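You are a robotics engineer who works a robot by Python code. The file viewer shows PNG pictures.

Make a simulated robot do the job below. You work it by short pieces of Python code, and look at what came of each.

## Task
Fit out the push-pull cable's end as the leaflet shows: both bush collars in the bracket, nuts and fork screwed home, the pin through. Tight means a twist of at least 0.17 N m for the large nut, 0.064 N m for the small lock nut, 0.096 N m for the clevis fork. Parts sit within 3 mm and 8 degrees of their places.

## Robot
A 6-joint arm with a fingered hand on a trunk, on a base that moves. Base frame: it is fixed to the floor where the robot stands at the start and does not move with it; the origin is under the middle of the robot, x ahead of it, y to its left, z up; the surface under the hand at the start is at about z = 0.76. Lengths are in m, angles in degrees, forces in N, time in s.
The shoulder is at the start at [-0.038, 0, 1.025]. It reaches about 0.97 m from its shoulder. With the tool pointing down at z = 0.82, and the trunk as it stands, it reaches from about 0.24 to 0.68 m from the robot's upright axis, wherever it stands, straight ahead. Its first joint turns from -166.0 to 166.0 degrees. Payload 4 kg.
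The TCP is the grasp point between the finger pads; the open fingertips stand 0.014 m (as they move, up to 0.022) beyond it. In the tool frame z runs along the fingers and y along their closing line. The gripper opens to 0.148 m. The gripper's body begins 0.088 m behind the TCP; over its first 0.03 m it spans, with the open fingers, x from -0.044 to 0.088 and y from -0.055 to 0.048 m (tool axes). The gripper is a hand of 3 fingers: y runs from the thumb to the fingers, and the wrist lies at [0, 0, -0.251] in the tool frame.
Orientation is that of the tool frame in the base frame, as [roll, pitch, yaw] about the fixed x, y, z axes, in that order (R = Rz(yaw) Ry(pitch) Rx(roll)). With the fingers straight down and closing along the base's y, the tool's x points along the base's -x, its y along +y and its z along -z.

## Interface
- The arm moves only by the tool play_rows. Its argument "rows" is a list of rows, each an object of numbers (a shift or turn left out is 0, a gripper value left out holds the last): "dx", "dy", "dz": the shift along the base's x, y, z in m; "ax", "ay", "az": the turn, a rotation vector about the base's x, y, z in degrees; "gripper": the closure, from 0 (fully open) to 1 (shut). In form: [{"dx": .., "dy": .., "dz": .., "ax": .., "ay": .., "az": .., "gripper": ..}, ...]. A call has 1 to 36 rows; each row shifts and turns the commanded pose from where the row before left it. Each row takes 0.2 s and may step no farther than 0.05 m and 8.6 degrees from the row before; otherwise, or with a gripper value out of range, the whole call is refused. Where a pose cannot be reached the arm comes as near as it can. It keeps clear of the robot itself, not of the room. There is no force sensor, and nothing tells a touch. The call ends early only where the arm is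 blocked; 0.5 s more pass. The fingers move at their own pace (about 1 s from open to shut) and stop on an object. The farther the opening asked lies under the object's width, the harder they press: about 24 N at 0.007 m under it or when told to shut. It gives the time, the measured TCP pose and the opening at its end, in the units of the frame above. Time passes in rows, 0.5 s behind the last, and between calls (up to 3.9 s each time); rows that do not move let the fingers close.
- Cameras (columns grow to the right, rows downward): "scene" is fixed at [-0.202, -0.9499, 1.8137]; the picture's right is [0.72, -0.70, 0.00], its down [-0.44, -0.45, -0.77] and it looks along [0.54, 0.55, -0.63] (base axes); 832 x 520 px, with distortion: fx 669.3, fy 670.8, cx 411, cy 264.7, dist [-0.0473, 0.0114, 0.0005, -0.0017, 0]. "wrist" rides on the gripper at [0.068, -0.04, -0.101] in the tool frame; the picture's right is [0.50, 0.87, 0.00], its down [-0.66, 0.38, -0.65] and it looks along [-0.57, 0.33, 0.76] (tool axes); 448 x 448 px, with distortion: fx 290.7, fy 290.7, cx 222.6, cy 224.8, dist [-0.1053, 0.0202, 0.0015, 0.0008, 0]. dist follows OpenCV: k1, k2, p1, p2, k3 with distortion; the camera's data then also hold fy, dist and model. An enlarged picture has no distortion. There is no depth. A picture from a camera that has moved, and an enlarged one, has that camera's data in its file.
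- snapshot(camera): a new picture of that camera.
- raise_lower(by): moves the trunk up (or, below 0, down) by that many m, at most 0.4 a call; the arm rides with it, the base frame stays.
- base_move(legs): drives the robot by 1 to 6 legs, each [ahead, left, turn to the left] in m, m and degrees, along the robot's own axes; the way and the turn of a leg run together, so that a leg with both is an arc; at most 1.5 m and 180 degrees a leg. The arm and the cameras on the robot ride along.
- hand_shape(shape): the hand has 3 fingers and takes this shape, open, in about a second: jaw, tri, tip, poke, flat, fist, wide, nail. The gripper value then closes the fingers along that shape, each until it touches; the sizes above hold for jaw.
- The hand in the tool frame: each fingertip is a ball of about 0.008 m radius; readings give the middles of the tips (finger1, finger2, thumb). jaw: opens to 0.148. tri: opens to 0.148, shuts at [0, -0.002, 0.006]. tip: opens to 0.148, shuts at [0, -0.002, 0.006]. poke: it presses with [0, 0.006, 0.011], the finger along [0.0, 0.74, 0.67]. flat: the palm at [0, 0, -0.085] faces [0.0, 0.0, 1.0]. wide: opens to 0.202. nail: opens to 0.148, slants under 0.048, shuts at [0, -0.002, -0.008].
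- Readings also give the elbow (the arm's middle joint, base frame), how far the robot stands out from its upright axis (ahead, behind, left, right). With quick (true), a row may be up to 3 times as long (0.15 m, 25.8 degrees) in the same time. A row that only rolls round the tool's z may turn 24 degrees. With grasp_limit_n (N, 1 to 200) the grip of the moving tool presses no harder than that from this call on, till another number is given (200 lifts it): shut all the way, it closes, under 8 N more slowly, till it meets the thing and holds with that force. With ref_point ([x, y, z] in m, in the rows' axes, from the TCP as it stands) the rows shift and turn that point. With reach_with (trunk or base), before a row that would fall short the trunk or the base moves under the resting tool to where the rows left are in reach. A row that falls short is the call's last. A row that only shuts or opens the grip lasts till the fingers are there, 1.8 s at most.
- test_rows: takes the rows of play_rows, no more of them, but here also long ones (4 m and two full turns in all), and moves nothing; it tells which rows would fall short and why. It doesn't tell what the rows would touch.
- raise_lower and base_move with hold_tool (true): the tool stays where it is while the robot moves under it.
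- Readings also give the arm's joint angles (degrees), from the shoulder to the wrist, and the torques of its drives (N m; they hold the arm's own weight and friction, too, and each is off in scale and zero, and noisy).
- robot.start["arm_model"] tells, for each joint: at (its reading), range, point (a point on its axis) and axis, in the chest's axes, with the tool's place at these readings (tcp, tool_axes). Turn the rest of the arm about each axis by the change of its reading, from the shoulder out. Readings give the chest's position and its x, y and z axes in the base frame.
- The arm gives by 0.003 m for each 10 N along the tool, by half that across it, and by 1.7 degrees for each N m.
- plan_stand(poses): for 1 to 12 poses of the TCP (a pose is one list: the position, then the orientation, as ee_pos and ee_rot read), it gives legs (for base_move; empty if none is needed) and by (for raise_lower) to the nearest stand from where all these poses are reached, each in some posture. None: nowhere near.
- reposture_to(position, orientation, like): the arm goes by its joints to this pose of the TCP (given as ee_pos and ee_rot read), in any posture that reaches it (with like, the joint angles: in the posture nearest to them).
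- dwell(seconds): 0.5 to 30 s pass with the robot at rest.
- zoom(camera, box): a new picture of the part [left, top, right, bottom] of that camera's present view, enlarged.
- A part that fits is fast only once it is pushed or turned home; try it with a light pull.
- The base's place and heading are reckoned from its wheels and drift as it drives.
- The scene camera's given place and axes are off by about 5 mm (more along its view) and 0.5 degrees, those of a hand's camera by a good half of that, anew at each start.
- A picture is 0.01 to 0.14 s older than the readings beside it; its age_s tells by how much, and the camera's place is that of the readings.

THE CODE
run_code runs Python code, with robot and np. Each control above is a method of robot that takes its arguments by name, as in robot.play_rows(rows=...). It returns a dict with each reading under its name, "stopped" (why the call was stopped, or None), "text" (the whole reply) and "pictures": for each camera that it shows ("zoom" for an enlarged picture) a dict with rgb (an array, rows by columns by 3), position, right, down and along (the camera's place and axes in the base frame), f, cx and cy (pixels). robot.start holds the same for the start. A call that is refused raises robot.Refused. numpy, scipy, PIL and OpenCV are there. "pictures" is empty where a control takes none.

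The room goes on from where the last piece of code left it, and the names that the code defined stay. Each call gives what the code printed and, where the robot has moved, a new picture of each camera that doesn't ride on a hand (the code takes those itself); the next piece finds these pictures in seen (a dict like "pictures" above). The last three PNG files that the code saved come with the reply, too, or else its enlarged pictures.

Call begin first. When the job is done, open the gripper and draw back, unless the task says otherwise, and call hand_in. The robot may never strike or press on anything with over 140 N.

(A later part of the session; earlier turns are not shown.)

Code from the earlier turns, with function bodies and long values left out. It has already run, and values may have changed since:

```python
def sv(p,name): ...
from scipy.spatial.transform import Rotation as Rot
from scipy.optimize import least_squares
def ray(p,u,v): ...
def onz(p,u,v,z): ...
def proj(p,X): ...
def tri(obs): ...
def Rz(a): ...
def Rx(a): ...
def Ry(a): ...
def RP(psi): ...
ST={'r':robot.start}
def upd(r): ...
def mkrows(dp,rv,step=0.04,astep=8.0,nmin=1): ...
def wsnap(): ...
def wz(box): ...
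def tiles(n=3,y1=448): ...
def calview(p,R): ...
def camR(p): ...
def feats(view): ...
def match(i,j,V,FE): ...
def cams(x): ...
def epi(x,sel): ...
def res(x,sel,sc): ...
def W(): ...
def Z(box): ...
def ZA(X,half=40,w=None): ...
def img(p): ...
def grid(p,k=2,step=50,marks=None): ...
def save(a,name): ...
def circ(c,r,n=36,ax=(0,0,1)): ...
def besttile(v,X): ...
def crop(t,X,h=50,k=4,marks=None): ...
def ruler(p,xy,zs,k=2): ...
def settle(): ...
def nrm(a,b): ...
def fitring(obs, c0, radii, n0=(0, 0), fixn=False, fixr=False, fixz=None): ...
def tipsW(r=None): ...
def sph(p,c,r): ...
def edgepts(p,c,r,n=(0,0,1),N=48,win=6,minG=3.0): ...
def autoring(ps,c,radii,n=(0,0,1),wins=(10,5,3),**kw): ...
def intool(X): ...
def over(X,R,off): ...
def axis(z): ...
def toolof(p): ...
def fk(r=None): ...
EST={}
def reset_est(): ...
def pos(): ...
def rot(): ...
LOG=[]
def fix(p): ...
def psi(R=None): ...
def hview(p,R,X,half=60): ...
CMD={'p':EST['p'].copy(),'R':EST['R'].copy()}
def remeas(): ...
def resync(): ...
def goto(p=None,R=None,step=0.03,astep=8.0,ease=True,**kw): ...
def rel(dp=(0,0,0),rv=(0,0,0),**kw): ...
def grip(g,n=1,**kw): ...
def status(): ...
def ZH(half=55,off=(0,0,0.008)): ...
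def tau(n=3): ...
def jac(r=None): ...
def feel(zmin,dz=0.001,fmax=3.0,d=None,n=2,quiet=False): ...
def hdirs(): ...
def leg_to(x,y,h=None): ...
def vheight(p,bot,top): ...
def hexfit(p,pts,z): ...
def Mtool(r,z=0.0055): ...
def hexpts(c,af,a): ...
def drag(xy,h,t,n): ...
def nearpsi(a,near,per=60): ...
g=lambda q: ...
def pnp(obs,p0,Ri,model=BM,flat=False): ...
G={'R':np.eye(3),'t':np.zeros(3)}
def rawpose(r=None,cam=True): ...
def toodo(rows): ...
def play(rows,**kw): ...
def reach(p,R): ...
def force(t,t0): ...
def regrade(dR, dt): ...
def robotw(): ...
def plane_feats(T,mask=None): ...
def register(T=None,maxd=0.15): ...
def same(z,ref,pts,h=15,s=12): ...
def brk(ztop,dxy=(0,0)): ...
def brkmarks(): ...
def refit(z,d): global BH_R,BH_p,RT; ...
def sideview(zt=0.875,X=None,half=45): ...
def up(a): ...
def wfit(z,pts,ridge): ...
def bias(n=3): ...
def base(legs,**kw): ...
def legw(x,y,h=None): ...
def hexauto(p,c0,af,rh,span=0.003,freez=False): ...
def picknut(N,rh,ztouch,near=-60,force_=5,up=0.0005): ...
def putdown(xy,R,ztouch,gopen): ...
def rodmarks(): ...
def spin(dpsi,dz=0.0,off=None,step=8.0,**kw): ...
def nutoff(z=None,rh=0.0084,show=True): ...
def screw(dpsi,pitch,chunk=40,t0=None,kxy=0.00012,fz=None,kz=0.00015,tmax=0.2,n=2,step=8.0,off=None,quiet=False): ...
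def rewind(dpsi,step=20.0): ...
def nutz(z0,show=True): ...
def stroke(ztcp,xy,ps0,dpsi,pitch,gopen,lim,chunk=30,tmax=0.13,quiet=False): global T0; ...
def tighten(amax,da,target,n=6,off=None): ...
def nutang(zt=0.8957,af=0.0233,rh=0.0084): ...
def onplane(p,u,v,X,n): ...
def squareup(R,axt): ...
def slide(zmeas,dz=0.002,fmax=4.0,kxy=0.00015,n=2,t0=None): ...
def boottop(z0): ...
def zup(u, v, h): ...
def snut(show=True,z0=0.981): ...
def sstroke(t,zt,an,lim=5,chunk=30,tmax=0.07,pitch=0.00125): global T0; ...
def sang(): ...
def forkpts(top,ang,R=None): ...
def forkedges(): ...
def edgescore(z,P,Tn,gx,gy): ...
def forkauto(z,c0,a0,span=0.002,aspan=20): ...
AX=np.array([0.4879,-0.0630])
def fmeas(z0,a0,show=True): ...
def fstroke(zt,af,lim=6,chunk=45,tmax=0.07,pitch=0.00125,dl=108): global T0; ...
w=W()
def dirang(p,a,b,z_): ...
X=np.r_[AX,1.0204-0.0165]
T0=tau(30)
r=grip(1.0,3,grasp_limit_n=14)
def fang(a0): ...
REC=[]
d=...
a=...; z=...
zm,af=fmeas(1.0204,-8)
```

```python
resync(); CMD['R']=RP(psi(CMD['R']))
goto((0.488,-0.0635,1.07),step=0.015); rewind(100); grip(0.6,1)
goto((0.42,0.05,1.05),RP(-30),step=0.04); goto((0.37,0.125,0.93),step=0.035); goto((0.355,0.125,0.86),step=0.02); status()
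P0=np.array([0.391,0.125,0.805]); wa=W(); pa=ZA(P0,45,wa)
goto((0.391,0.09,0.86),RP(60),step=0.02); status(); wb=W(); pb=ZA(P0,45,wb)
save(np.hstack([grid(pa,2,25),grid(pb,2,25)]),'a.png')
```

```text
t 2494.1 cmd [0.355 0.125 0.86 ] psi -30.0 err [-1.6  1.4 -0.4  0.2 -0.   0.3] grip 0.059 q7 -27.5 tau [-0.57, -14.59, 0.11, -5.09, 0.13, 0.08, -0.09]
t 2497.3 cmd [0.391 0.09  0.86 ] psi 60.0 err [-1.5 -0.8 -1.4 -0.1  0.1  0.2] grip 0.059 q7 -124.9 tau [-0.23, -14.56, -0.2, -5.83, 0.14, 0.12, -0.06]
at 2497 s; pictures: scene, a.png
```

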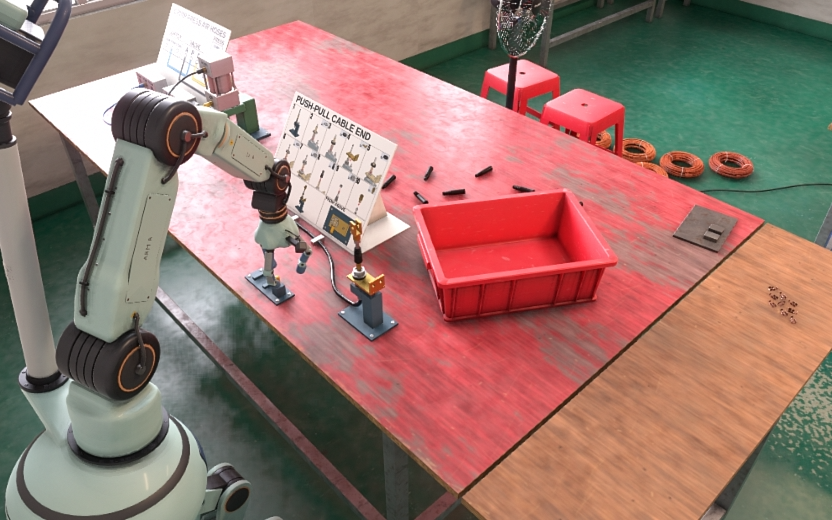

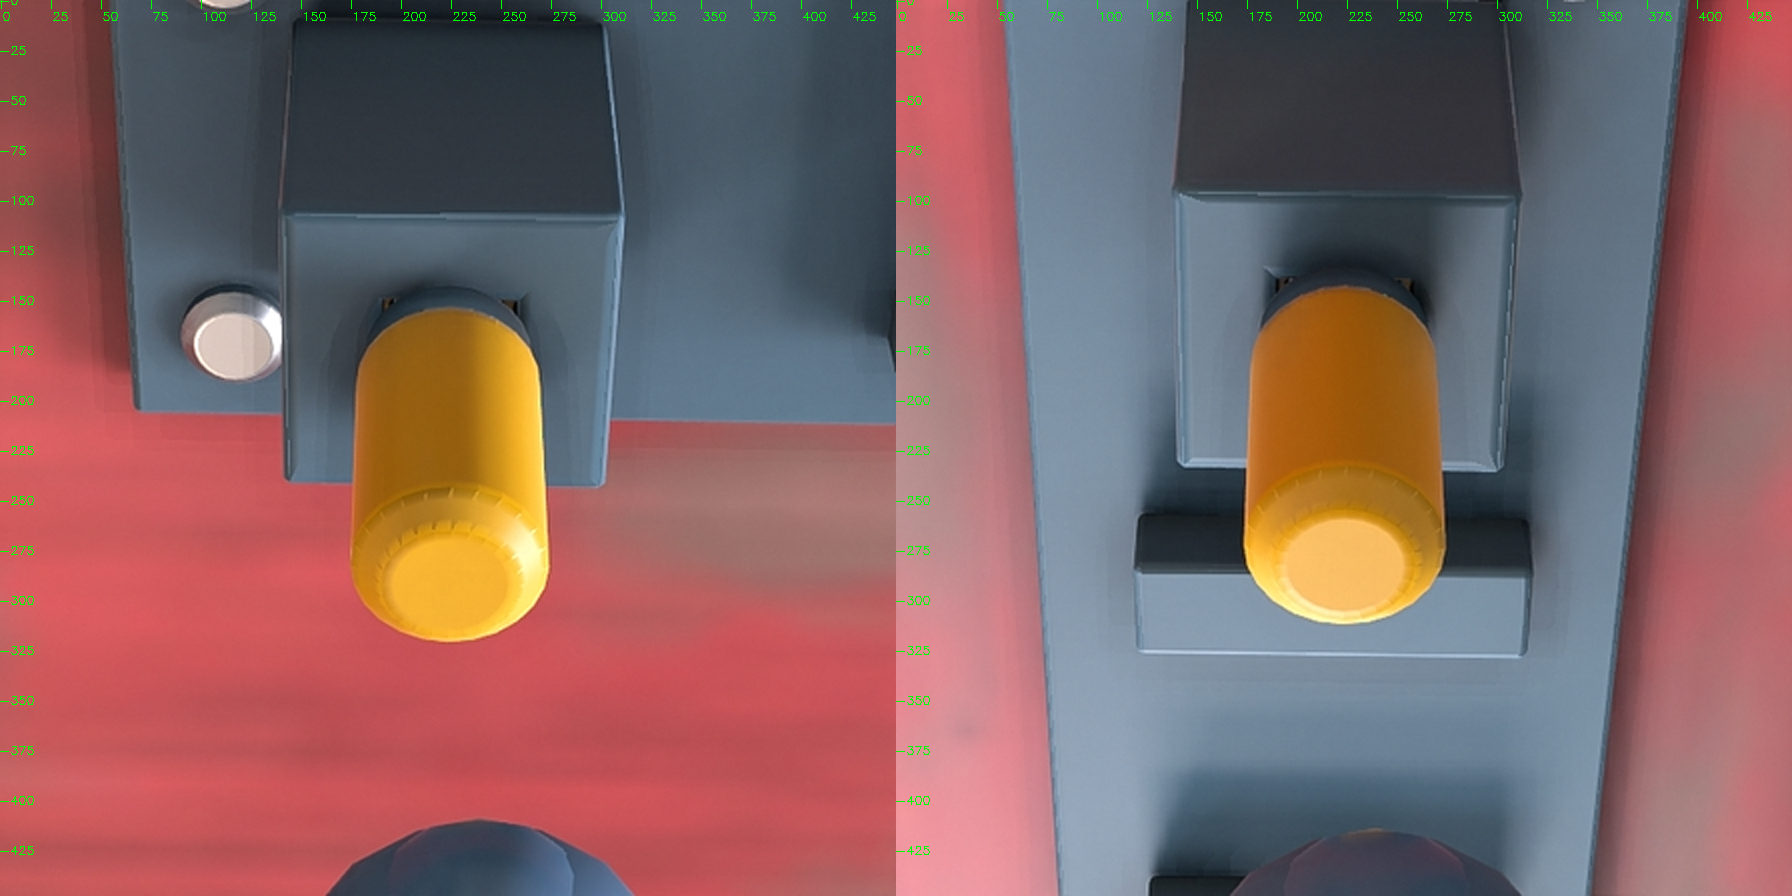

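```python
PT,e=tri([(pa,224.5,290),(pb,224,282)]); print('pin top',PT,e)
print('face r',np.linalg.norm(onz(pb,195,282,PT[2])-onz(pb,253,282,PT[2]))/2,'handle r',np.linalg.norm(onz(pb,175,272,PT[2]-0.002)-onz(pb,275,272,PT[2]-0.002))/2)
blk=[tri([(pa,*a),(pb,*b)]) for a,b in (((141,106),(312,98)),((142,241),(140,95)),((303,243),(141,233)),((312,106),(304,235)))]
for b in blk: print(b)
def zonaxis(p,u,v,c,r):
    o,d=ray(p,u,v); h=d[:2]/np.linalg.norm(d[:2]); s=(((c[:2]-o[:2])@h)-r)/np.linalg.norm(d[:2]); return (o+s*d)[2]
print('handle bottom',zonaxis(pa,224,154,PT,0.0063),zonaxis(pb,224,143,PT,0.0063),'collar bottom',zonaxis(pa,224,143,PT,0.006),zonaxis(pb,224,132,PT,0.006))
HOLE=np.r_[0.4877,-0.0632,1.0205-0.0101]; ha=-8.1; hd=Rz(ha)@np.array([1.,0,0])
def RH(roll):  # tool z along hd; roll 0: camera below
    return Rot.from_rotvec(hd*roll,degrees=True).as_matrix()@Rz(ha)@Rot.from_rotvec([0,-90,0],degrees=True).as_matrix()@RP(-30)
for roll in (0,90,180,-90):
    for back in (0.03,0.07):
        print(roll,back,reach(HOLE-hd*back,RH(roll)))
```

```text
pin top [0.3914 0.1247 0.8181] [0.29, 0.29]
face r 0.0037065002696721936 handle r 0.006442206932921388
(array([0.3795, 0.1132, 0.7925]), [0.45, 0.45])
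(array([0.4028, 0.1127, 0.7925]), [0.34, 0.34])
(array([0.4036, 0.1366, 0.7918]), [0.43, 0.43])
(array([0.3796, 0.1367, 0.7921]), [0.49, 0.49])
handle bottom 0.7964455360357484 0.7950204031172512 collar bottom 0.7932327199714543 0.7917626509201311
0 0.03 would fall short: row 1 (row 1: joint 6 at its end (1 is at the shoulder); short by 0.148 m and 85.0 degrees; no clear posture reaches the last pose from here; 
0 0.07 would fall short: row 1 (row 1: joint 6 at its end (1 is at the shoulder); short by 0.14 m and 85.0 degrees; no clear posture reaches the last pose from here; i
90 0.03 would fall short: row 1 (row 1: joint 3 at its end (1 is at the shoulder); short by 0.02 m and 16.0 degrees; no clear posture reaches the last pose from here; i
90 0.07 would fall short: row 1 (row 1: joint 3 at its end (1 is at the shoulder); short by 0.033 m and 28.0 degrees; no clear posture reaches the last pose from here; 
180 0.03 would fall short: row 1 (row 1: joint 3 at its end (1 is at the shoulder); short by 0.037 m and 19.0 degrees; no clear posture reaches the last pose from here; 
180 0.07 would fall short: row 1 (row 1: joint 3 at its end (1 is at the shoulder); short by 0.055 m and 31.0 degrees; no clear posture reaches the last pose from here; 
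-90 0.03 would fall short: row 1 (row 1: joint 3 at its end (1 is at the shoulder); short by 0.073 m and 30.0 degrees; no clear posture reaches the last pose from here; 
-90 0.07 would fall short: row 1 (row 1: joint 3 at its end (1 is at the shoulder); short by 0.089 m and 38.0 degrees; no clear posture reaches the last pose from here;
at 2497 s; pictures: scene
```

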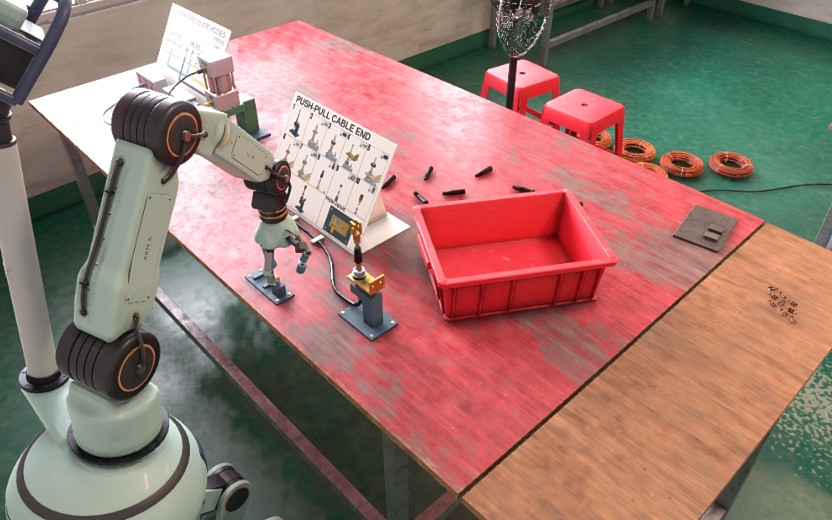

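```python
def odopose(p,R):
    po=G['R'].T@(np.array(p)-G['t']); Ro=G['R'].T@R
    return [float(x) for x in np.r_[po,Rot.from_matrix(Ro).as_euler('xyz',degrees=True)]]
d=HOLE-hd*0.05-CMD['p']; rv=Rot.from_matrix(RH(0)@CMD['R'].T).as_rotvec(degrees=True)
print(robot.test_rows(rows=toodo([dict(dx=d[0],dy=d[1],dz=d[2],ax=rv[0],ay=rv[1],az=rv[2])]))['text'])
for roll in (0,90,180,-90):
    r=robot.plan_stand(poses=[odopose(HOLE-hd*b,RH(roll)) for b in (0.015,0.09)]); print(roll,r['text'])
print(robot.start['arm_model'])
print(ST['r']['text'])
```

```text
would fall short: row 1 (row 1: joint 6 at its end (1 is at the shoulder); short by 0.144 m and 85.0 degrees; no clear posture reaches the last pose from here; it does with the base -0.071 m ahead and 0.071 to the left; it does with the tool turned by [3.0, 15.0, -26.0] degrees about the base axes; with reach_with the robot looks for a place from which the rows are in reach)
fingertips at the last pose, as now bent (base frame): [[0.524, -0.03, 0.991], [0.518, -0.062, 1.047], [0.512, -0.093, 0.991]]
0 legs: [[-0.075, -0.075, 0.0]]
by: 0.0
90 legs: [[-0.075, -0.075, 0.0]]
by: 0.0
180 legs: [[-0.075, -0.075, 0.0]]
by: 0.0
-90 legs: [[-0.075, -0.075, 0.0]]
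by: 0.0
{'at': [-0.61, -10.95, 0.0, 100.77, -0.12, 79.37, -89.38], 'range': [[-164.0, 164.0], [-84.0, 118.0], [0.0, 0.0], [2.0, 147.0], [-164.0, 164.0], [-115.0, 115.0], [-172.0, 172.0]], 'point': [[0.03, 0.0, -0.1675], [0.03, 0.0, 0.0], [0.0087, -0.0002, 0.1103], [-0.0038, -0.0004, 0.3748], [0.1067, 0.0008, 0.4132], [0.3417, 0.0033, 0.4139], [0.3548, 0.0033, 0.3452]], 'axis': [[0.0, 0.0, -1.0], [-0.0106, 0.9999, 0.0], [0.0, 0.0, 0.0], [-0.0106, 0.9999, 0.0], [0.9999, 0.0106, 0.0031], [-0.0106, 0.9999, -0.0021], [0.1876, 0.0, -0.9822]], 'slides': [False, False, False, False, False, False, False], 'tcp': [0.3887, 0.0033, 0.1677], 'tool_axes': [[-0.9822, 0.0, -0.1876], [0.0, 1.0, 0.0], [0.1876, 0.0, -0.9822]]}
time: 2497.3
ee_pos: [0.4742, 0.0879, 0.8584]
ee_rot: [179.9, -0.1, -123.3]
grip_width: 0.059
shape: jaw
fingertips: [[0.0323, 0.0185, 0.0063], [-0.0327, 0.019, 0.0059], [-0.0008, -0.0367, 0.0055]]
joint angles: [-21.2, 16.7, 0.0, 111.5, -5.8, 42.0, -124.9]
joint torques: [-0.23, -14.56, -0.2, -5.83, 0.14, 0.12, -0.06]
elbow: [0.2333, -0.0068, 1.3395]
joints allow a turn about the tool's z of: [290.0, -40.0]
trunk travel left (down, up): [-0.175, 0.142]
robot x, y, heading: [0.0708, -0.045, -3.7]
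stands out: [0.464, 0.313, 0.354, 0.26]
chest position: [0.0032, -0.0424, 1.0302]
chest axes: [[0.9805, -0.0595, -0.1874], [0.0606, 0.9982, 0.0], [0.1871, -0.0114, 0.9823]]
at 2497 s; pictures: scene
```

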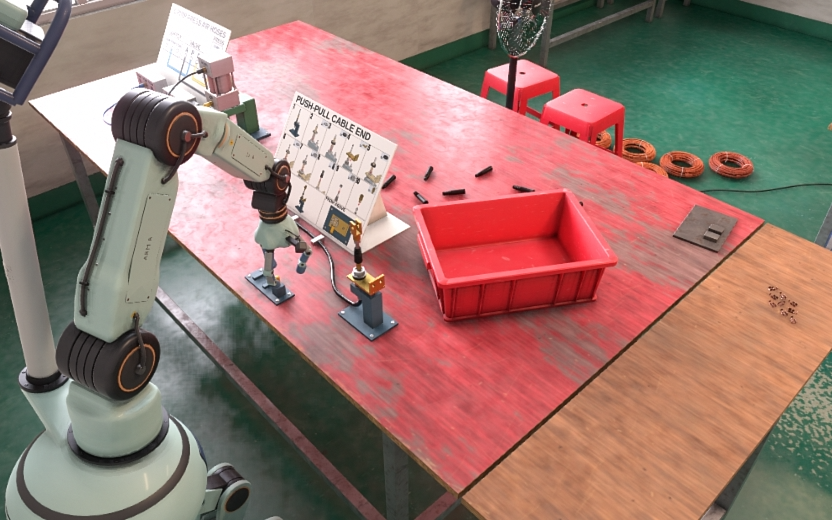

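```python
grip(0.82,1)
goto(np.r_[PT[:2],0.86],RP(0),step=0.015); goto(np.r_[PT[:2],0.832]-bias(1),step=0.01); status()
def pintop(z0=None,c0=None):
    c0=PT if c0 is None else c0
    z=ZA(c0-[0,0,0.008],50)
    c,n,rr,e=autoring([z],c0,[0.0037],fixn=True,fixz=c0[2],fixr=True,wins=(12,6,3)); return c,z
c,z=pintop(); print(c,c-pos())
save(grid(z,2,50,marks=[circ(c,0.0037,16),circ(c-[0,0,0.002],0.0064,24),circ(np.r_[c[:2],0.7955],0.0064,24)]),'a.png')
```

```text
t 2502.3 cmd [0.3938 0.1249 0.833 ] psi 0.0 err [-1.1 -0.4 -1.1  0.3 -0.   0.3] grip 0.0264 q7 -60.6 tau [-0.26, -16.09, 0.03, -5.33, 0.1, 0.03, -0.07]
[0.3926 0.1253 0.8181] [-0.0001  0.0008 -0.0137]
at 2502 s; pictures: scene, a.png
```

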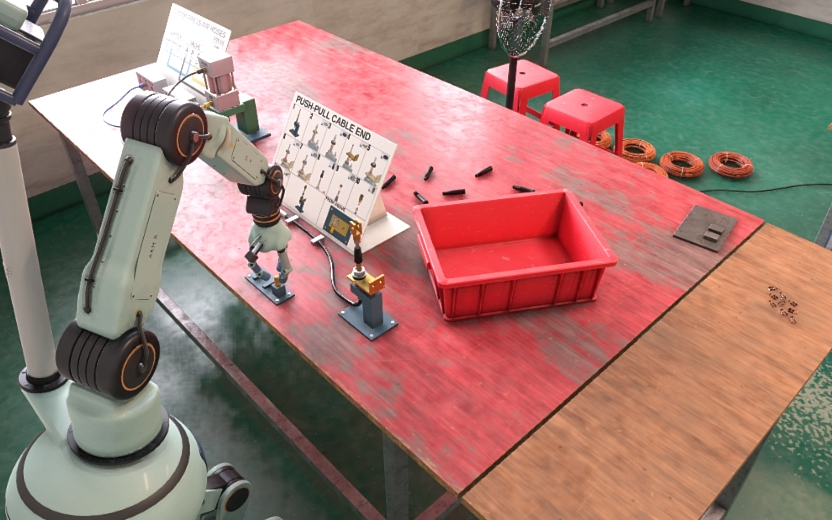

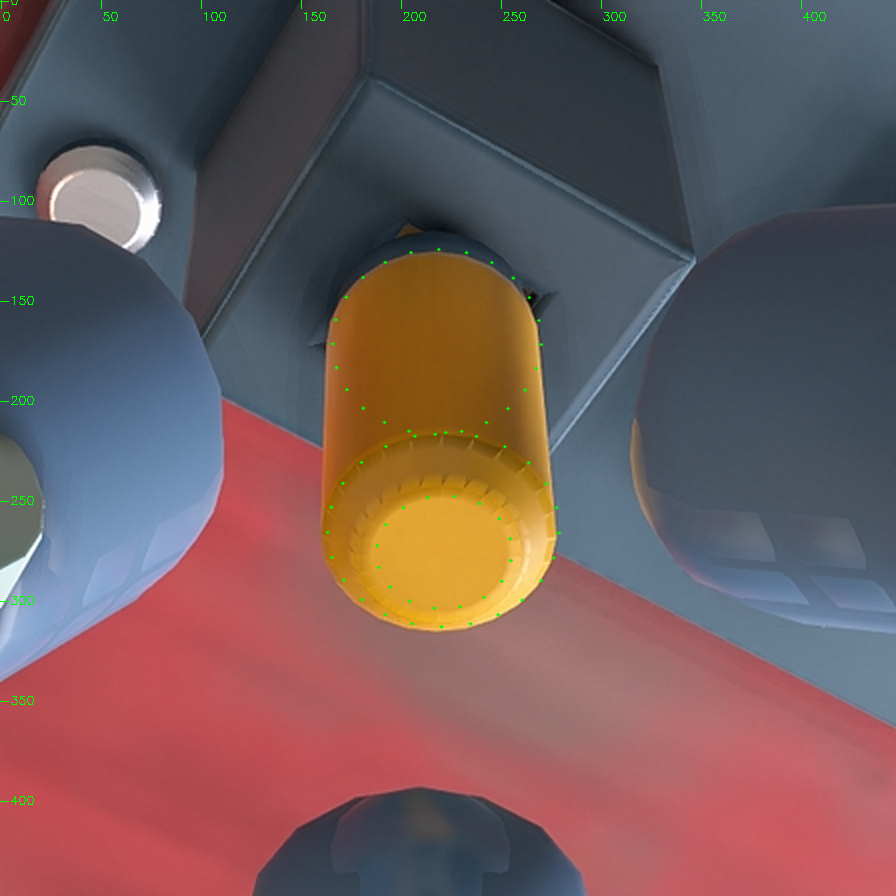

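```python
d=c-pos()
goto(CMD['p']+[d[0],d[1]-0.0002,0.8118-pos()[2]],step=0.005); status()
c,z=pintop(c0=c); d=c-pos(); print(d)
if np.linalg.norm(d[:2])>0.0006: rel((d[0]*0.8,d[1]*0.8,0),step=0.002)
T0=tau(4); grip(0.88,2)
r=grip(1.0,4,grasp_limit_n=10); zg=pos()[2]; print(r['grip_width'],r['fingertips'],pos(),np.round(force(tau(2),T0),1))
for i in range(8):
    rel((0,0,0.004),step=0.002); F=force(tau(2),T0); print(np.round(pos(),4),np.round(F,1),ST['r']['grip_width'])
    if F[2]<-6: break
    if np.linalg.norm(F[:2])>1.2: rel(np.r_[np.clip(F[:2]*0.00015,-0.0005,0.0005),0],step=0.002)
z=ZH(60,(0,0,0.012)); save(grid(z,2,25),'a.png'); print(zg)
```

```text
t 2503.6 cmd [0.3937 0.1254 0.8129] psi 0.0 err [-2.2 -1.1 -2.5  0.2 -0.   0.3] grip 0.0264 q7 -60.2 tau [-1.01, -16.87, -0.13, -4.77, 0.05, -0.03, -0.07]
[0.0012 0.001  0.0078]
0.0092 [[0.0096, 0.0055, 0.0061], [-0.0106, 0.0061, 0.0059], [-0.0005, -0.0113, 0.0061]] [0.3917 0.125  0.8109] [-0.3  0.1 -0.1]
[0.3915 0.1247 0.8144] [-0.   0.1 -0.2] 0.0092
[0.3917 0.1249 0.8195] [-0.2  0.1  0.2] 0.009
[0.392  0.1253 0.8228] [-0.7  0.   0.3] 0.009
[0.3919 0.1248 0.8269] [-0.1  0.   0.2] 0.009
[0.3912 0.1248 0.8317] [-0.2  0.2 -0.5] 0.009
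[0.3935 0.125  0.8376] [-0.3  0.2  0.3] 0.009
[0.3934 0.1252 0.8406] [-0.1  0.3  0.5] 0.009
[0.3932 0.1249 0.8439] [-0.2  0.1 -0.3] 0.0082
0.8109331135822688
at 2516 s; pictures: scene, a.png
```

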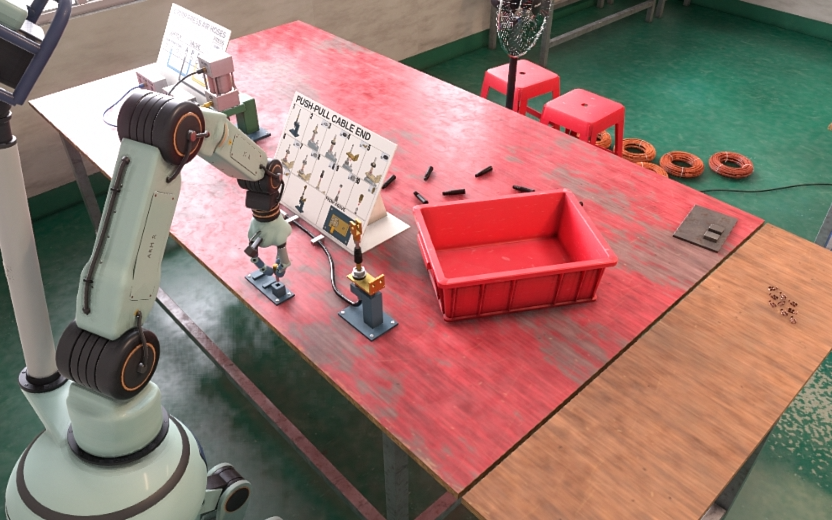

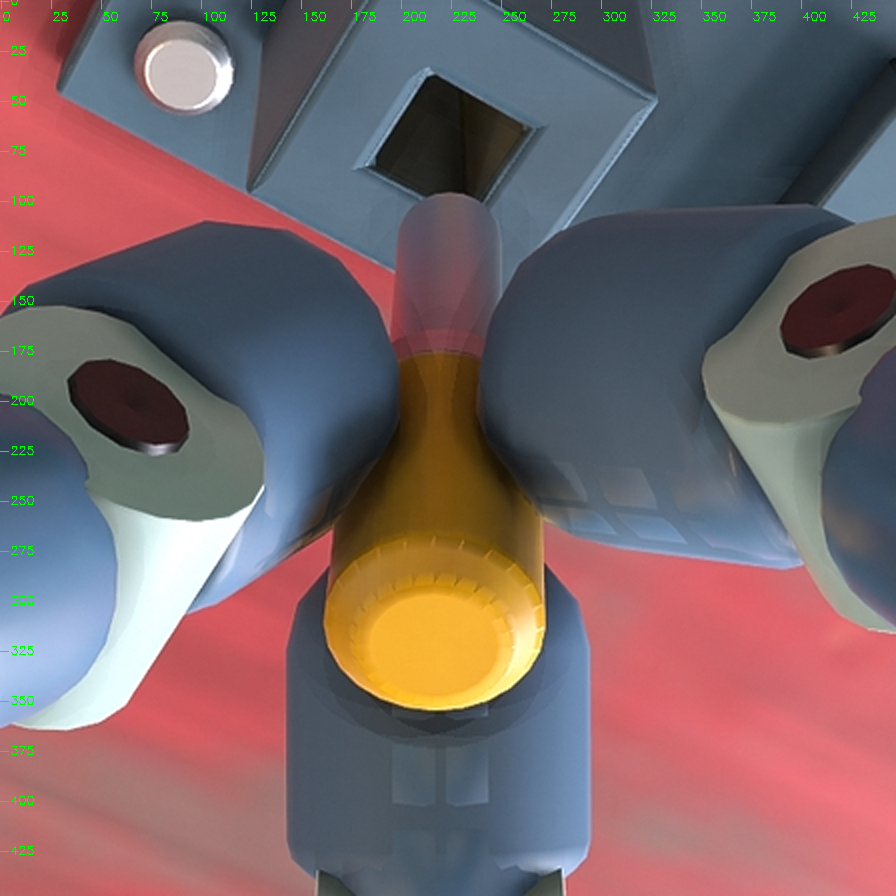

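```python
Xt=onz(z,217.5,323,pos()[2]+0.0072); hp_top=intool(Xt); print('top',hp_top)
for L in (0.040,0.0427,0.045):
    Xe=pos()-[0,0,L]; ce,n,rr,e=fitring([(z,0,[(199,117),(203,106),(212,99),(224,96),(236,99),(245,106),(249.5,118)])],Xe,[0.0039],fixn=True,fixz=Xe[2]); print(L,intool(ce),rr,e)
goto((0.39,0.10,0.93),step=0.02); goto((0.36,0.02,1.02),RP(20),step=0.03); status()
def ik(p,R,q0,db=(0,0)):
    r=dict(ST['r']); sh=G['R'].T@np.r_[db,0]; po=G['R'].T@(np.array(p)-G['t'])-sh; Ro=G['R'].T@R; idx=[0,1,3,4,5,6]
    def f(x):
        q=np.zeros(7); q[idx]=x; r['joint angles']=list(q); pp,RR=fk(r); return np.r_[(pp-po)*1000,Rot.from_matrix(RR@Ro.T).as_rotvec(degrees=True)*3]
    s=least_squares(f,np.array(q0,float)[idx]); q=np.zeros(7); q[idx]=s.x; return np.round(q,1),round(float(s.cost),3)
print(robotw())
for db in ((-0.06,0.08),(-0.09,0.08),(-0.09,0.0),(-0.075,-0.075),(-0.11,0.08)):
    for back in (0.027,0.075):
        print(db,back,ik(HOLE-hd*back,RH(180),[0,0,0,130,0,-60,120],db))
```

```text
top [-0.0011 -0.0006 -0.0072]
0.04 [0.0001 0.0002 0.04  ] [0.0038] 0.02642734709910655
0.0427 [-0.0012  0.001   0.0427] [0.0039] 0.026926519819919555
0.045 [-0.0022  0.0017  0.045 ] [0.0039] 0.027351741165774927
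t 2519.4 cmd [0.36 0.02 1.02] psi 20.0 err [-2.3 -2.  -0.2  0.  -0.1  0.3] grip 0.0077 q7 -95.1 tau [-0.75, -10.18, 0.11, -6.65, -0.02, 0.03, -0.03]
(array([-0.0049, -0.0679]), np.float64(-0.23831613124472284))
(-0.06, 0.08) 0.027 (array([  6.3,  16.6,   0. , 140.1,   1.9, -77.4, 120.8]), 0.0)
(-0.06, 0.08) 0.075 (array([  6. ,  13.9,   0. , 148.5,   2.2, -83.1, 120.8]), 0.0)
(-0.09, 0.08) 0.027 (array([  5.8,  18.6,   0. , 134.8,   2.5, -74.1, 120.4]), 0.0)
(-0.09, 0.08) 0.075 (array([  5.4,  15.5,   0. , 143.3,   2.9, -79.5, 120.5]), 0.0)
(-0.09, 0.0) 0.027 (array([ -7.6,  18.7,   0. , 134.6,  16.1, -74.9, 114.3]), 0.0)
(-0.09, 0.0) 0.075 (array([-10. ,  15.8,   0. , 142.7,  18.2, -80.3, 114.9]), 0.0)
(-0.075, -0.075) 0.027 (array([-20.2,  19.5,   0. , 134. ,  28.6, -77.3, 108.9]), 0.0)
(-0.075, -0.075) 0.075 (array([-24.3,  17.1,   0. , 141.4,  32.3, -82.4, 110. ]), 0.0)
(-0.11, 0.08) 0.027 (array([  5.5,  20. ,   0. , 131.1,   2.9, -71.8, 120.1]), 0.0)
(-0.11, 0.08) 0.075 (array([  5. ,  16.7,   0. , 139.8,   3.2, -77.2, 120.2]), 0.0)
at 2519 s; pictures: scene
```

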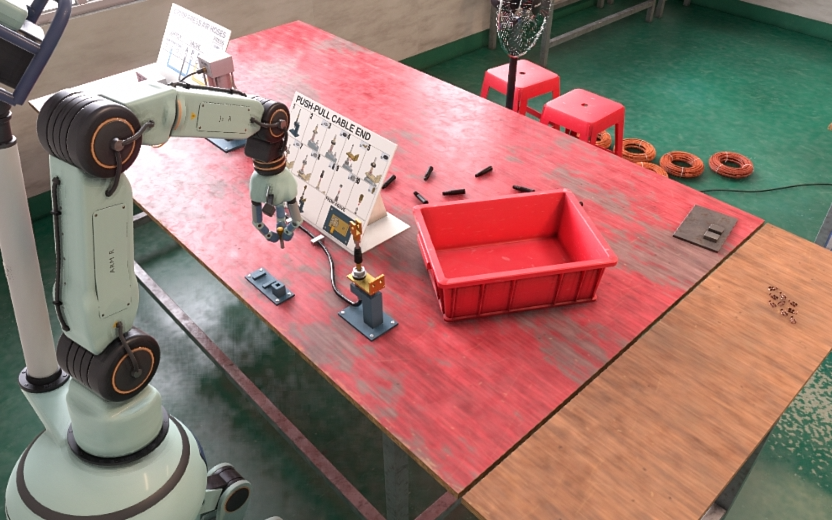

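```python
z=ZH(60,(0,0,0.012)); save(grid(z,1,50),'a.png'); print(ST['r']['fingertips'])
goto((0.40,0.03,1.10),RP(-90),step=0.03); status()
base([[-0.09,0.0,0.0]]); status()
Pt=np.array([0.40,0.02,1.13]); qt,c_=ik(Pt,RH(180),[0,0,0,130,0,-60,120]); print(qt,c_)
q0=np.array(ST['r']['joint angles']); r_=dict(ST['r'])
for s in np.linspace(0,1,7):
    r_['joint angles']=list(q0+(qt-q0)*s); p_,R_=fk(r_); print(round(s,2),np.round(G['R']@p_+G['t'],3),np.round(G['R']@R_[:,2],2))
```

```text
[[0.011, 0.0044, 0.0058], [-0.0112, 0.0057, 0.0056], [-0.0005, -0.0113, 0.0061]]
t 2522.9 cmd [0.4  0.03 1.1 ] psi -90.0 err [-2.2 -0.9  0.1 -0.1 -0.3  0.2] grip 0.0087 q7 15.0 tau [-0.68, -11.85, 0.14, -7.15, 0.07, 0.08, -0.06]
base [-0.0935 -0.067 ] -0.0 None
t 2524.3 cmd [0.3077 0.0294 1.1004] psi -89.8 err [-2.2 -0.9  0.1 -0.1 -0.3  0.2] grip 0.0088 q7 15.0 tau [-0.15, -12.07, 0.04, -6.93, 0.08, -0.05, -0.06]
[-25.4  -3.2   0.  138.6  37.4 -63.6  95.8] 0.0
0.0 [0.308 0.03  1.098] [ 0. -0. -1.]
0.17 [0.354 0.086 1.068] [ 0.24  0.18 -0.95]
0.33 [0.393 0.126 1.06 ] [ 0.48  0.3  -0.83]
0.5 [0.422 0.138 1.067] [ 0.69  0.33 -0.64]
0.67 [0.437 0.121 1.082] [ 0.86  0.25 -0.44]
0.83 [0.431 0.078 1.103] [ 0.97  0.08 -0.22]
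1.0 [0.4   0.02  1.129] [ 0.99 -0.14 -0.  ]
at 2524 s; pictures: scene, a.png
```

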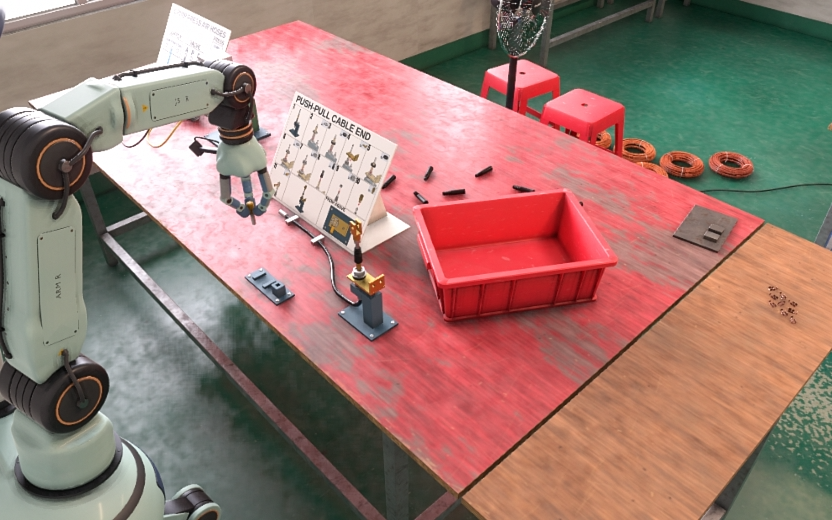

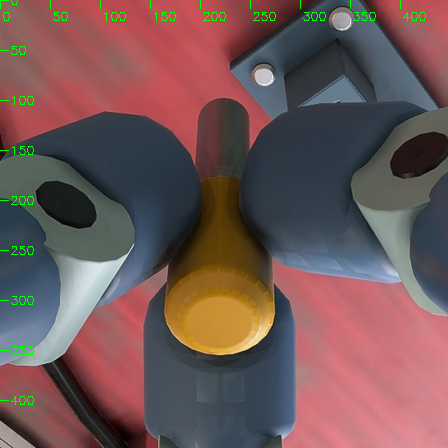

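```python
ps_=odopose(Pt,RH(180))
r=upd(robot.reposture_to(position=ps_[:3],orientation=ps_[3:],like=[float(x) for x in qt])); print(r['text'])
resync(); CMD['R']=RH(180); LOG.append(np.zeros(6)); print(pos(),Rot.from_matrix(rot()@RH(180).T).as_rotvec(degrees=True))
w=W(); z=ZH(60,(0,0,0.012)); save(np.hstack([img(w),img(z)]),'a.png')
```

```text
Traceback (most recent call last):
  File "code188", line 2, in <module>
    r=upd(robot.reposture_to(position=ps_[:3],orientation=ps_[3:],like=[float(x) for x in qt])); print(r['text'])
          ~~~~~~~~~~~~~~~~~~^^^^^^^^^^^^^^^^^^^^^^^^^^^^^^^^^^^^^^^^^^^^^^^^^^^^^^^^^^^^^^^^^^
Refused: it found no way there; nothing moved
at 2524 s; pictures: scene
```

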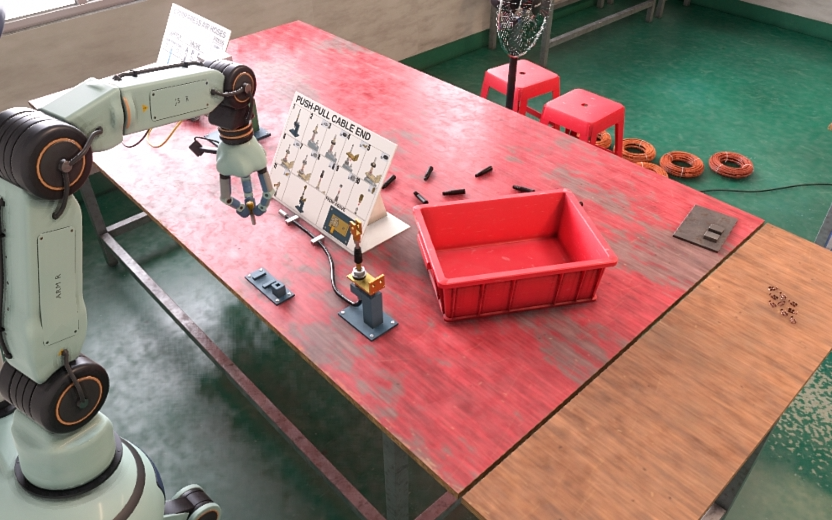

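```python
def fkw(q):
    r_=dict(ST['r']); r_['joint angles']=list(q); p_,R_=fk(r_); U,_,Vt=np.linalg.svd(R_); return G['R']@p_+G['t'],G['R']@(U@Vt)
def jrows(qs,step=0.025,astep=6.0):
    rows=[]
    for qa,qb in zip(qs[:-1],qs[1:]):
        qa=np.array(qa,float); qb=np.array(qb,float)
        n=1
        while True:
            P=[fkw(qa+(qb-qa)*s) for s in np.linspace(0,1,n+1)]
            D=[(b[0]-a[0],Rot.from_matrix(b[1]@a[1].T).as_rotvec(degrees=True)) for a,b in zip(P[:-1],P[1:])]
            if max(np.linalg.norm(d[0]) for d in D)<=step and max(np.linalg.norm(d[1]) for d in D)<=astep: break
            n+=1
        rows+=[dict(zip(('dx','dy','dz','ax','ay','az'),map(float,np.r_[d[0],d[1]]))) for d in D]
    return rows
q0=np.array(ST['r']['joint angles']); print(q0)
for q7 in (120,30,-60):
    qe=np.array([q0[0],-1,0,130,0,-50,q7]); print(q7,np.round(fkw(qe)[0],3),np.round(fkw(qe)[1][:,2],2))
    rows=jrows([q0,qe],0.03,8.0); print(len(rows),robot.test_rows(rows=toodo(rows))['text'])
for roll in (180,90,0,-90):
    for P_ in (Pt,HOLE-hd*0.075,HOLE-hd*0.027):
        d=P_-CMD['p']; rv=Rot.from_matrix(RH(roll)@CMD['R'].T).as_rotvec(degrees=True)
        print(roll,np.round(P_,3),robot.test_rows(rows=toodo([dict(dx=d[0],dy=d[1],dz=d[2],ax=rv[0],ay=rv[1],az=rv[2])]))['text'].split('\n')[0][:330])
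```

```text
[-14.9  -0.2   0.   92.1  -3.   77.5  15. ]
120 [0.453 0.078 1.152] [0.97 0.25 0.01]
18 every row is in reach
fingertips at the last pose, as now bent (base frame): [[0.545, 0.063, 1.158], [0.543, 0.074, 1.14], [0.541, 0.083, 1.159]]
30 [0.453 0.078 1.152] [0.97 0.25 0.01]
14 every row is in reach
fingertips at the last pose, as now bent (base frame): [[0.542, 0.078, 1.164], [0.546, 0.061, 1.152], [0.542, 0.079, 1.143]]
-60 [0.453 0.078 1.152] [0.97 0.25 0.01]
15 every row is in reach
fingertips at the last pose, as now bent (base frame): [[0.541, 0.083, 1.148], [0.543, 0.072, 1.166], [0.545, 0.063, 1.147]]
180 [0.4  0.02 1.13] would fall short: row 1 (row 1: joint 4 at its end (1 is at the shoulder); short by 0.024 m and 37.0 degrees; another posture of the arm reaches the last pose; with reach_with the robot looks for a place from which the rows are in reach)
180 [ 0.413 -0.053  1.01 ] would fall short: row 1 (row 1: joint 3, 4 at its end (1 is at the shoulder); short by 0.033 m and 30.0 degrees; another posture of the arm reaches the last pose; with reach_with the robot looks for a place from which the rows are in reach)
180 [ 0.461 -0.059  1.01 ] would fall short: row 1 (row 1: joint 4 at its end (1 is at the shoulder); short by 0.038 m and 28.0 degrees; another posture of the arm reaches the last pose; with reach_with the robot looks for a place from which the rows are in reach)
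90 [0.4  0.02 1.13] would fall short: row 1 (row 1: joint 6 at its end (1 is at the shoulder); short by 0.013 m and 13.0 degrees; another posture of the arm reaches the last pose; with reach_with the robot looks for a place from which the rows are in reach)
90 [ 0.413 -0.053  1.01 ] would fall short: row 1 (row 1: the arm can't take that pose from this posture; short by 0.078 m and 46.0 degrees; another posture of the arm reaches the last pose; with reach_with the robot looks for a place from which the rows are in reach)
90 [ 0.461 -0.059  1.01 ] would fall short: row 1 (row 1: the arm can't take that pose from this posture; short by 0.096 m and 46.0 degrees; another posture of the arm reaches the last pose; with reach_with the robot looks for a place from which the rows are in reach)
0 [0.4  0.02 1.13] every row is in reach
0 [ 0.413 -0.053  1.01 ] every row is in reach
0 [ 0.461 -0.059  1.01 ] every row is in reach
-90 [0.4  0.02 1.13] every row is in reach
-90 [ 0.413 -0.053  1.01 ] every row is in reach
-90 [ 0.461 -0.059  1.01 ] every row is in reach
at 2524 s; pictures: scene
```

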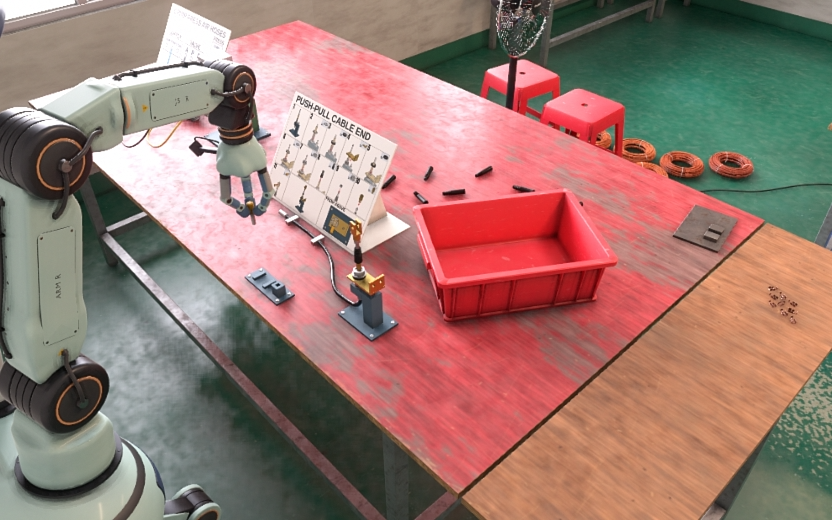

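```python
qm=np.array([q0[0],-0.5,0,101,0,48,100]); qe=np.array([q0[0],-1,0,130,0,-50,100])
rows=jrows([q0,qm,qe],0.02,6.0); print(len(rows),robot.test_rows(rows=toodo(rows))['text'].split('\n')[0])
print(np.round([fkw(qm+(qe-qm)*s)[0] for s in (0,0.25,0.5,0.75,1)],3))
r=play(rows+[dict(dx=0.0)]*2); print(r['text'])
print(pos(),rot()[:,2])
for P_ in (Pt,HOLE-hd*0.075): print(reach(P_,RH(180)))
w=W(); z=ZH(60,(0,0,0.012)); save(np.hstack([img(w),img(z)]),'a.png')
```

```text
27 every row is in reach
[[0.38  0.064 1.065]
 [0.43  0.077 1.062]
 [0.461 0.084 1.078]
 [0.47  0.085 1.11 ]
 [0.453 0.078 1.152]]
time: 2531.2
ee_pos: [0.5385, 0.0719, 1.1529]
ee_rot: [-86.5, -77.0, -82.3]
grip_width: 0.0095
shape: jaw
fingertips: [[0.0099, 0.0054, 0.0062], [-0.0106, 0.0059, 0.0051], [0.0001, -0.0115, 0.0045]]
joint angles: [-14.7, -0.7, 0.0, 129.9, -0.3, -50.4, 100.4]
joint torques: [-0.2, -11.27, -0.18, -6.33, 0.02, -1.17, -0.01]
elbow: [0.045, -0.0343, 1.3864]
joints allow a turn about the tool's z of: [70.0, -270.0]
trunk travel left (down, up): [-0.175, 0.142]
robot x, y, heading: [-0.0182, -0.0387, -3.5]
stands out: [0.568, 0.313, 0.354, 0.26]
chest position: [-0.0855, -0.0351, 1.03]
chest axes: [[0.9804, -0.0604, -0.1875], [0.0615, 0.9981, 0.0], [0.1872, -0.0115, 0.9823]]
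[0.4542 0.0769 1.1527] [0.9677 0.2519 0.0138]
every row is in reach
every row is in reach
at 2531 s; pictures: scene, a.png
```

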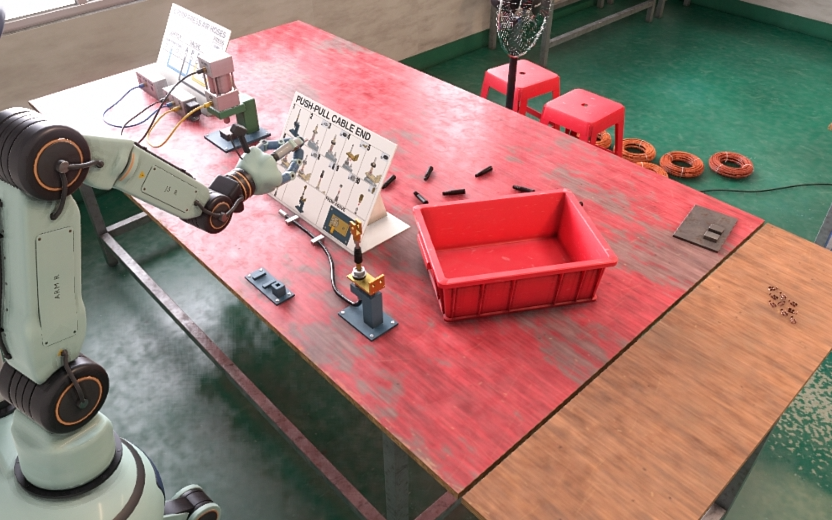

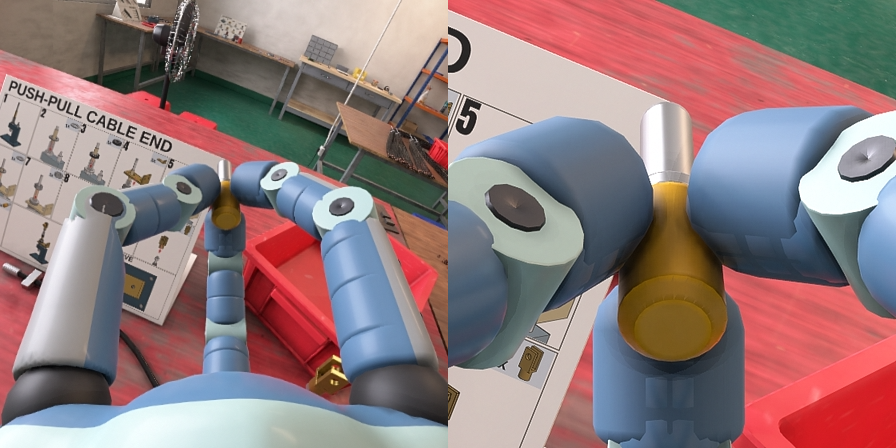

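```python
goto((0.41,0.0,1.12),RH(180),step=0.02,astep=5); print(reach(HOLE-hd*0.08,RH(180)))
goto(HOLE-hd*0.08+[0,0,0.04],RH(180),step=0.02); goto(HOLE-hd*0.08,step=0.012); print(ST['r']['joint angles'],np.round(EST['inn'],1),pos())
FTOP=np.r_[HOLE[:2],1.0205]
def holemarks(H=None,a=None):
    H=HOLE if H is None else H; a=ha if a is None else a; h_=Rz(a)@np.array([1.,0,0])
    return [forkpts(H+[0,0,0.0101],a),circ(H-h_*0.0088,0.0046,20,h_)]
w=W(); h1=ZA(HOLE-hd*0.02,55,w); save(grid(h1,2,25,marks=holemarks()),'a.png'); save(img(w),'b.png')
```

```text
every row is in reach
[-10.1, 16.2, 0.0, 143.5, 18.2, -81.7, 115.1] [ 1.4 -0.1 -1.5 -0.2 -0.3 -0. ] [ 0.4099 -0.052   1.0089]
at 2537 s; pictures: scene, a.png, b.png
```

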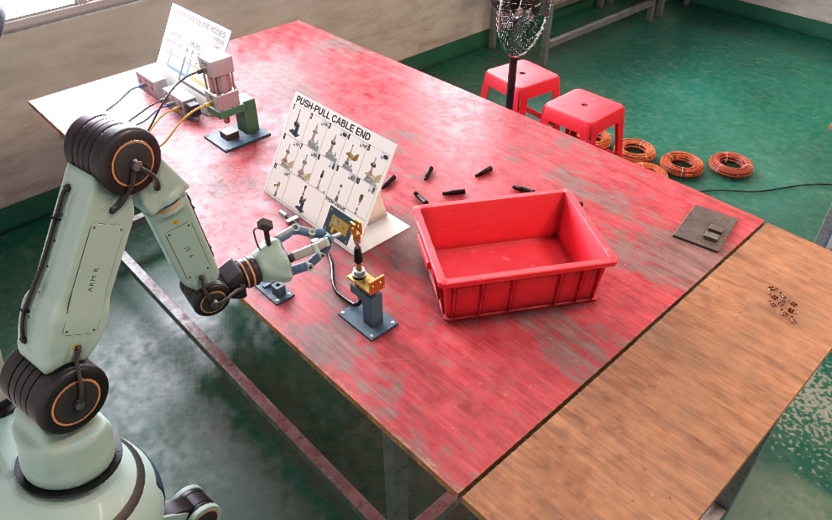

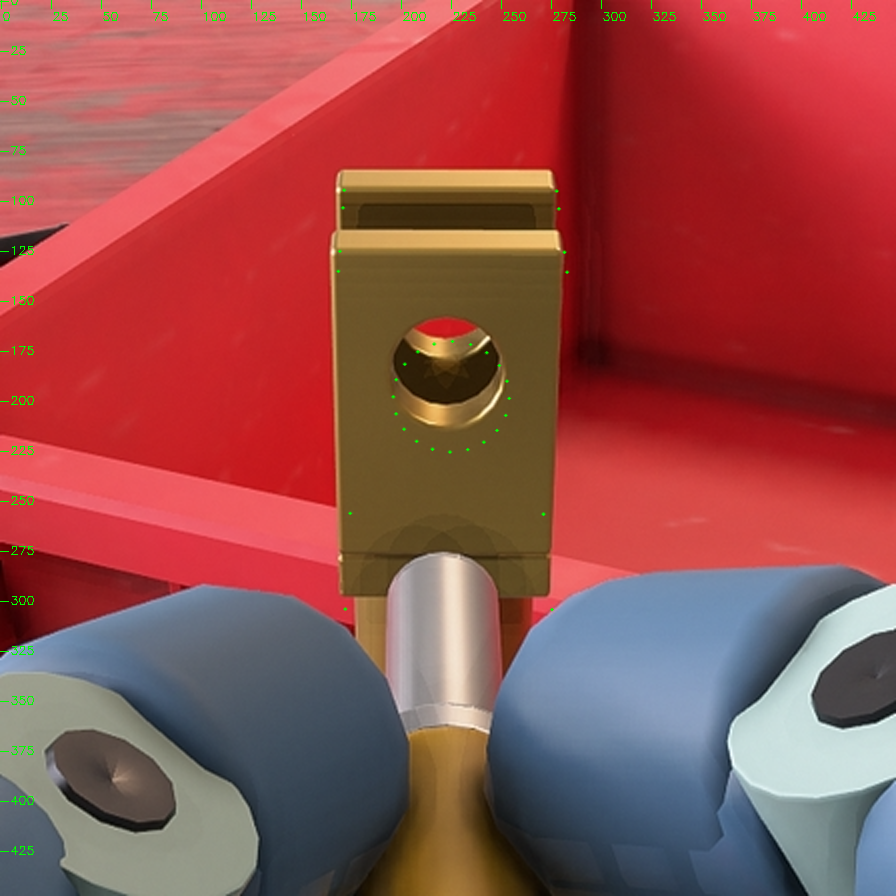

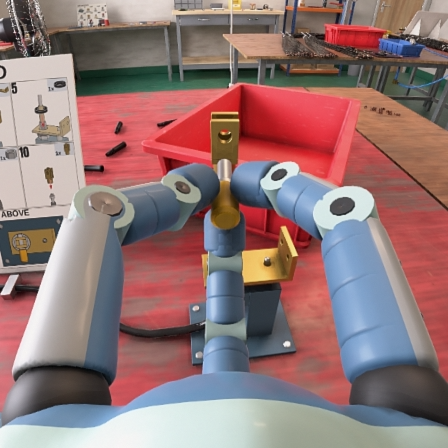

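```python
Hpose1=(pos().copy(),rot().copy())
for roll in (90,-90): print(roll,reach(CMD['p'],RH(roll)),ik(CMD['p'],RH(roll),ST['r']['joint angles']))
roll2=90 if abs(ik(CMD['p'],RH(90),ST['r']['joint angles'])[0][6])<100 else -90
goto(CMD['p'],RH(roll2),astep=8); print(ST['r']['joint angles'],np.round(EST['inn'],1),pos())
Hpose2=(pos().copy(),rot().copy())
w=W(); h2=ZA(HOLE-hd*0.02,55,w); save(grid(h2,2,25,marks=holemarks()),'a.png'); zp=ZH(50,(0,0,0.015)); save(grid(zp,2,25),'b.png')
```

```text
90 every row is in reach (array([-10. ,  15.4,   0. , 143.8,  18.1, -80.9,  25.1]), 0.0)
-90 would fall short: row 1 (row 1: joint 6 at its end (1 is at the shoulder); short by 0.001 m and 33.0 degrees; another posture of the arm reaches the last pose;  (array([-10. ,  15.4,   0. , 143.8,  18.1, -80.9, 205.1]), 0.0)
[-10.0, 15.8, 0.0, 143.6, 18.0, -81.1, 25.2] [ 1.  -0.8 -0.9  0.  -0.   0. ] [ 0.4095 -0.0528  1.0095]
at 2540 s; pictures: scene, a.png, b.png
```

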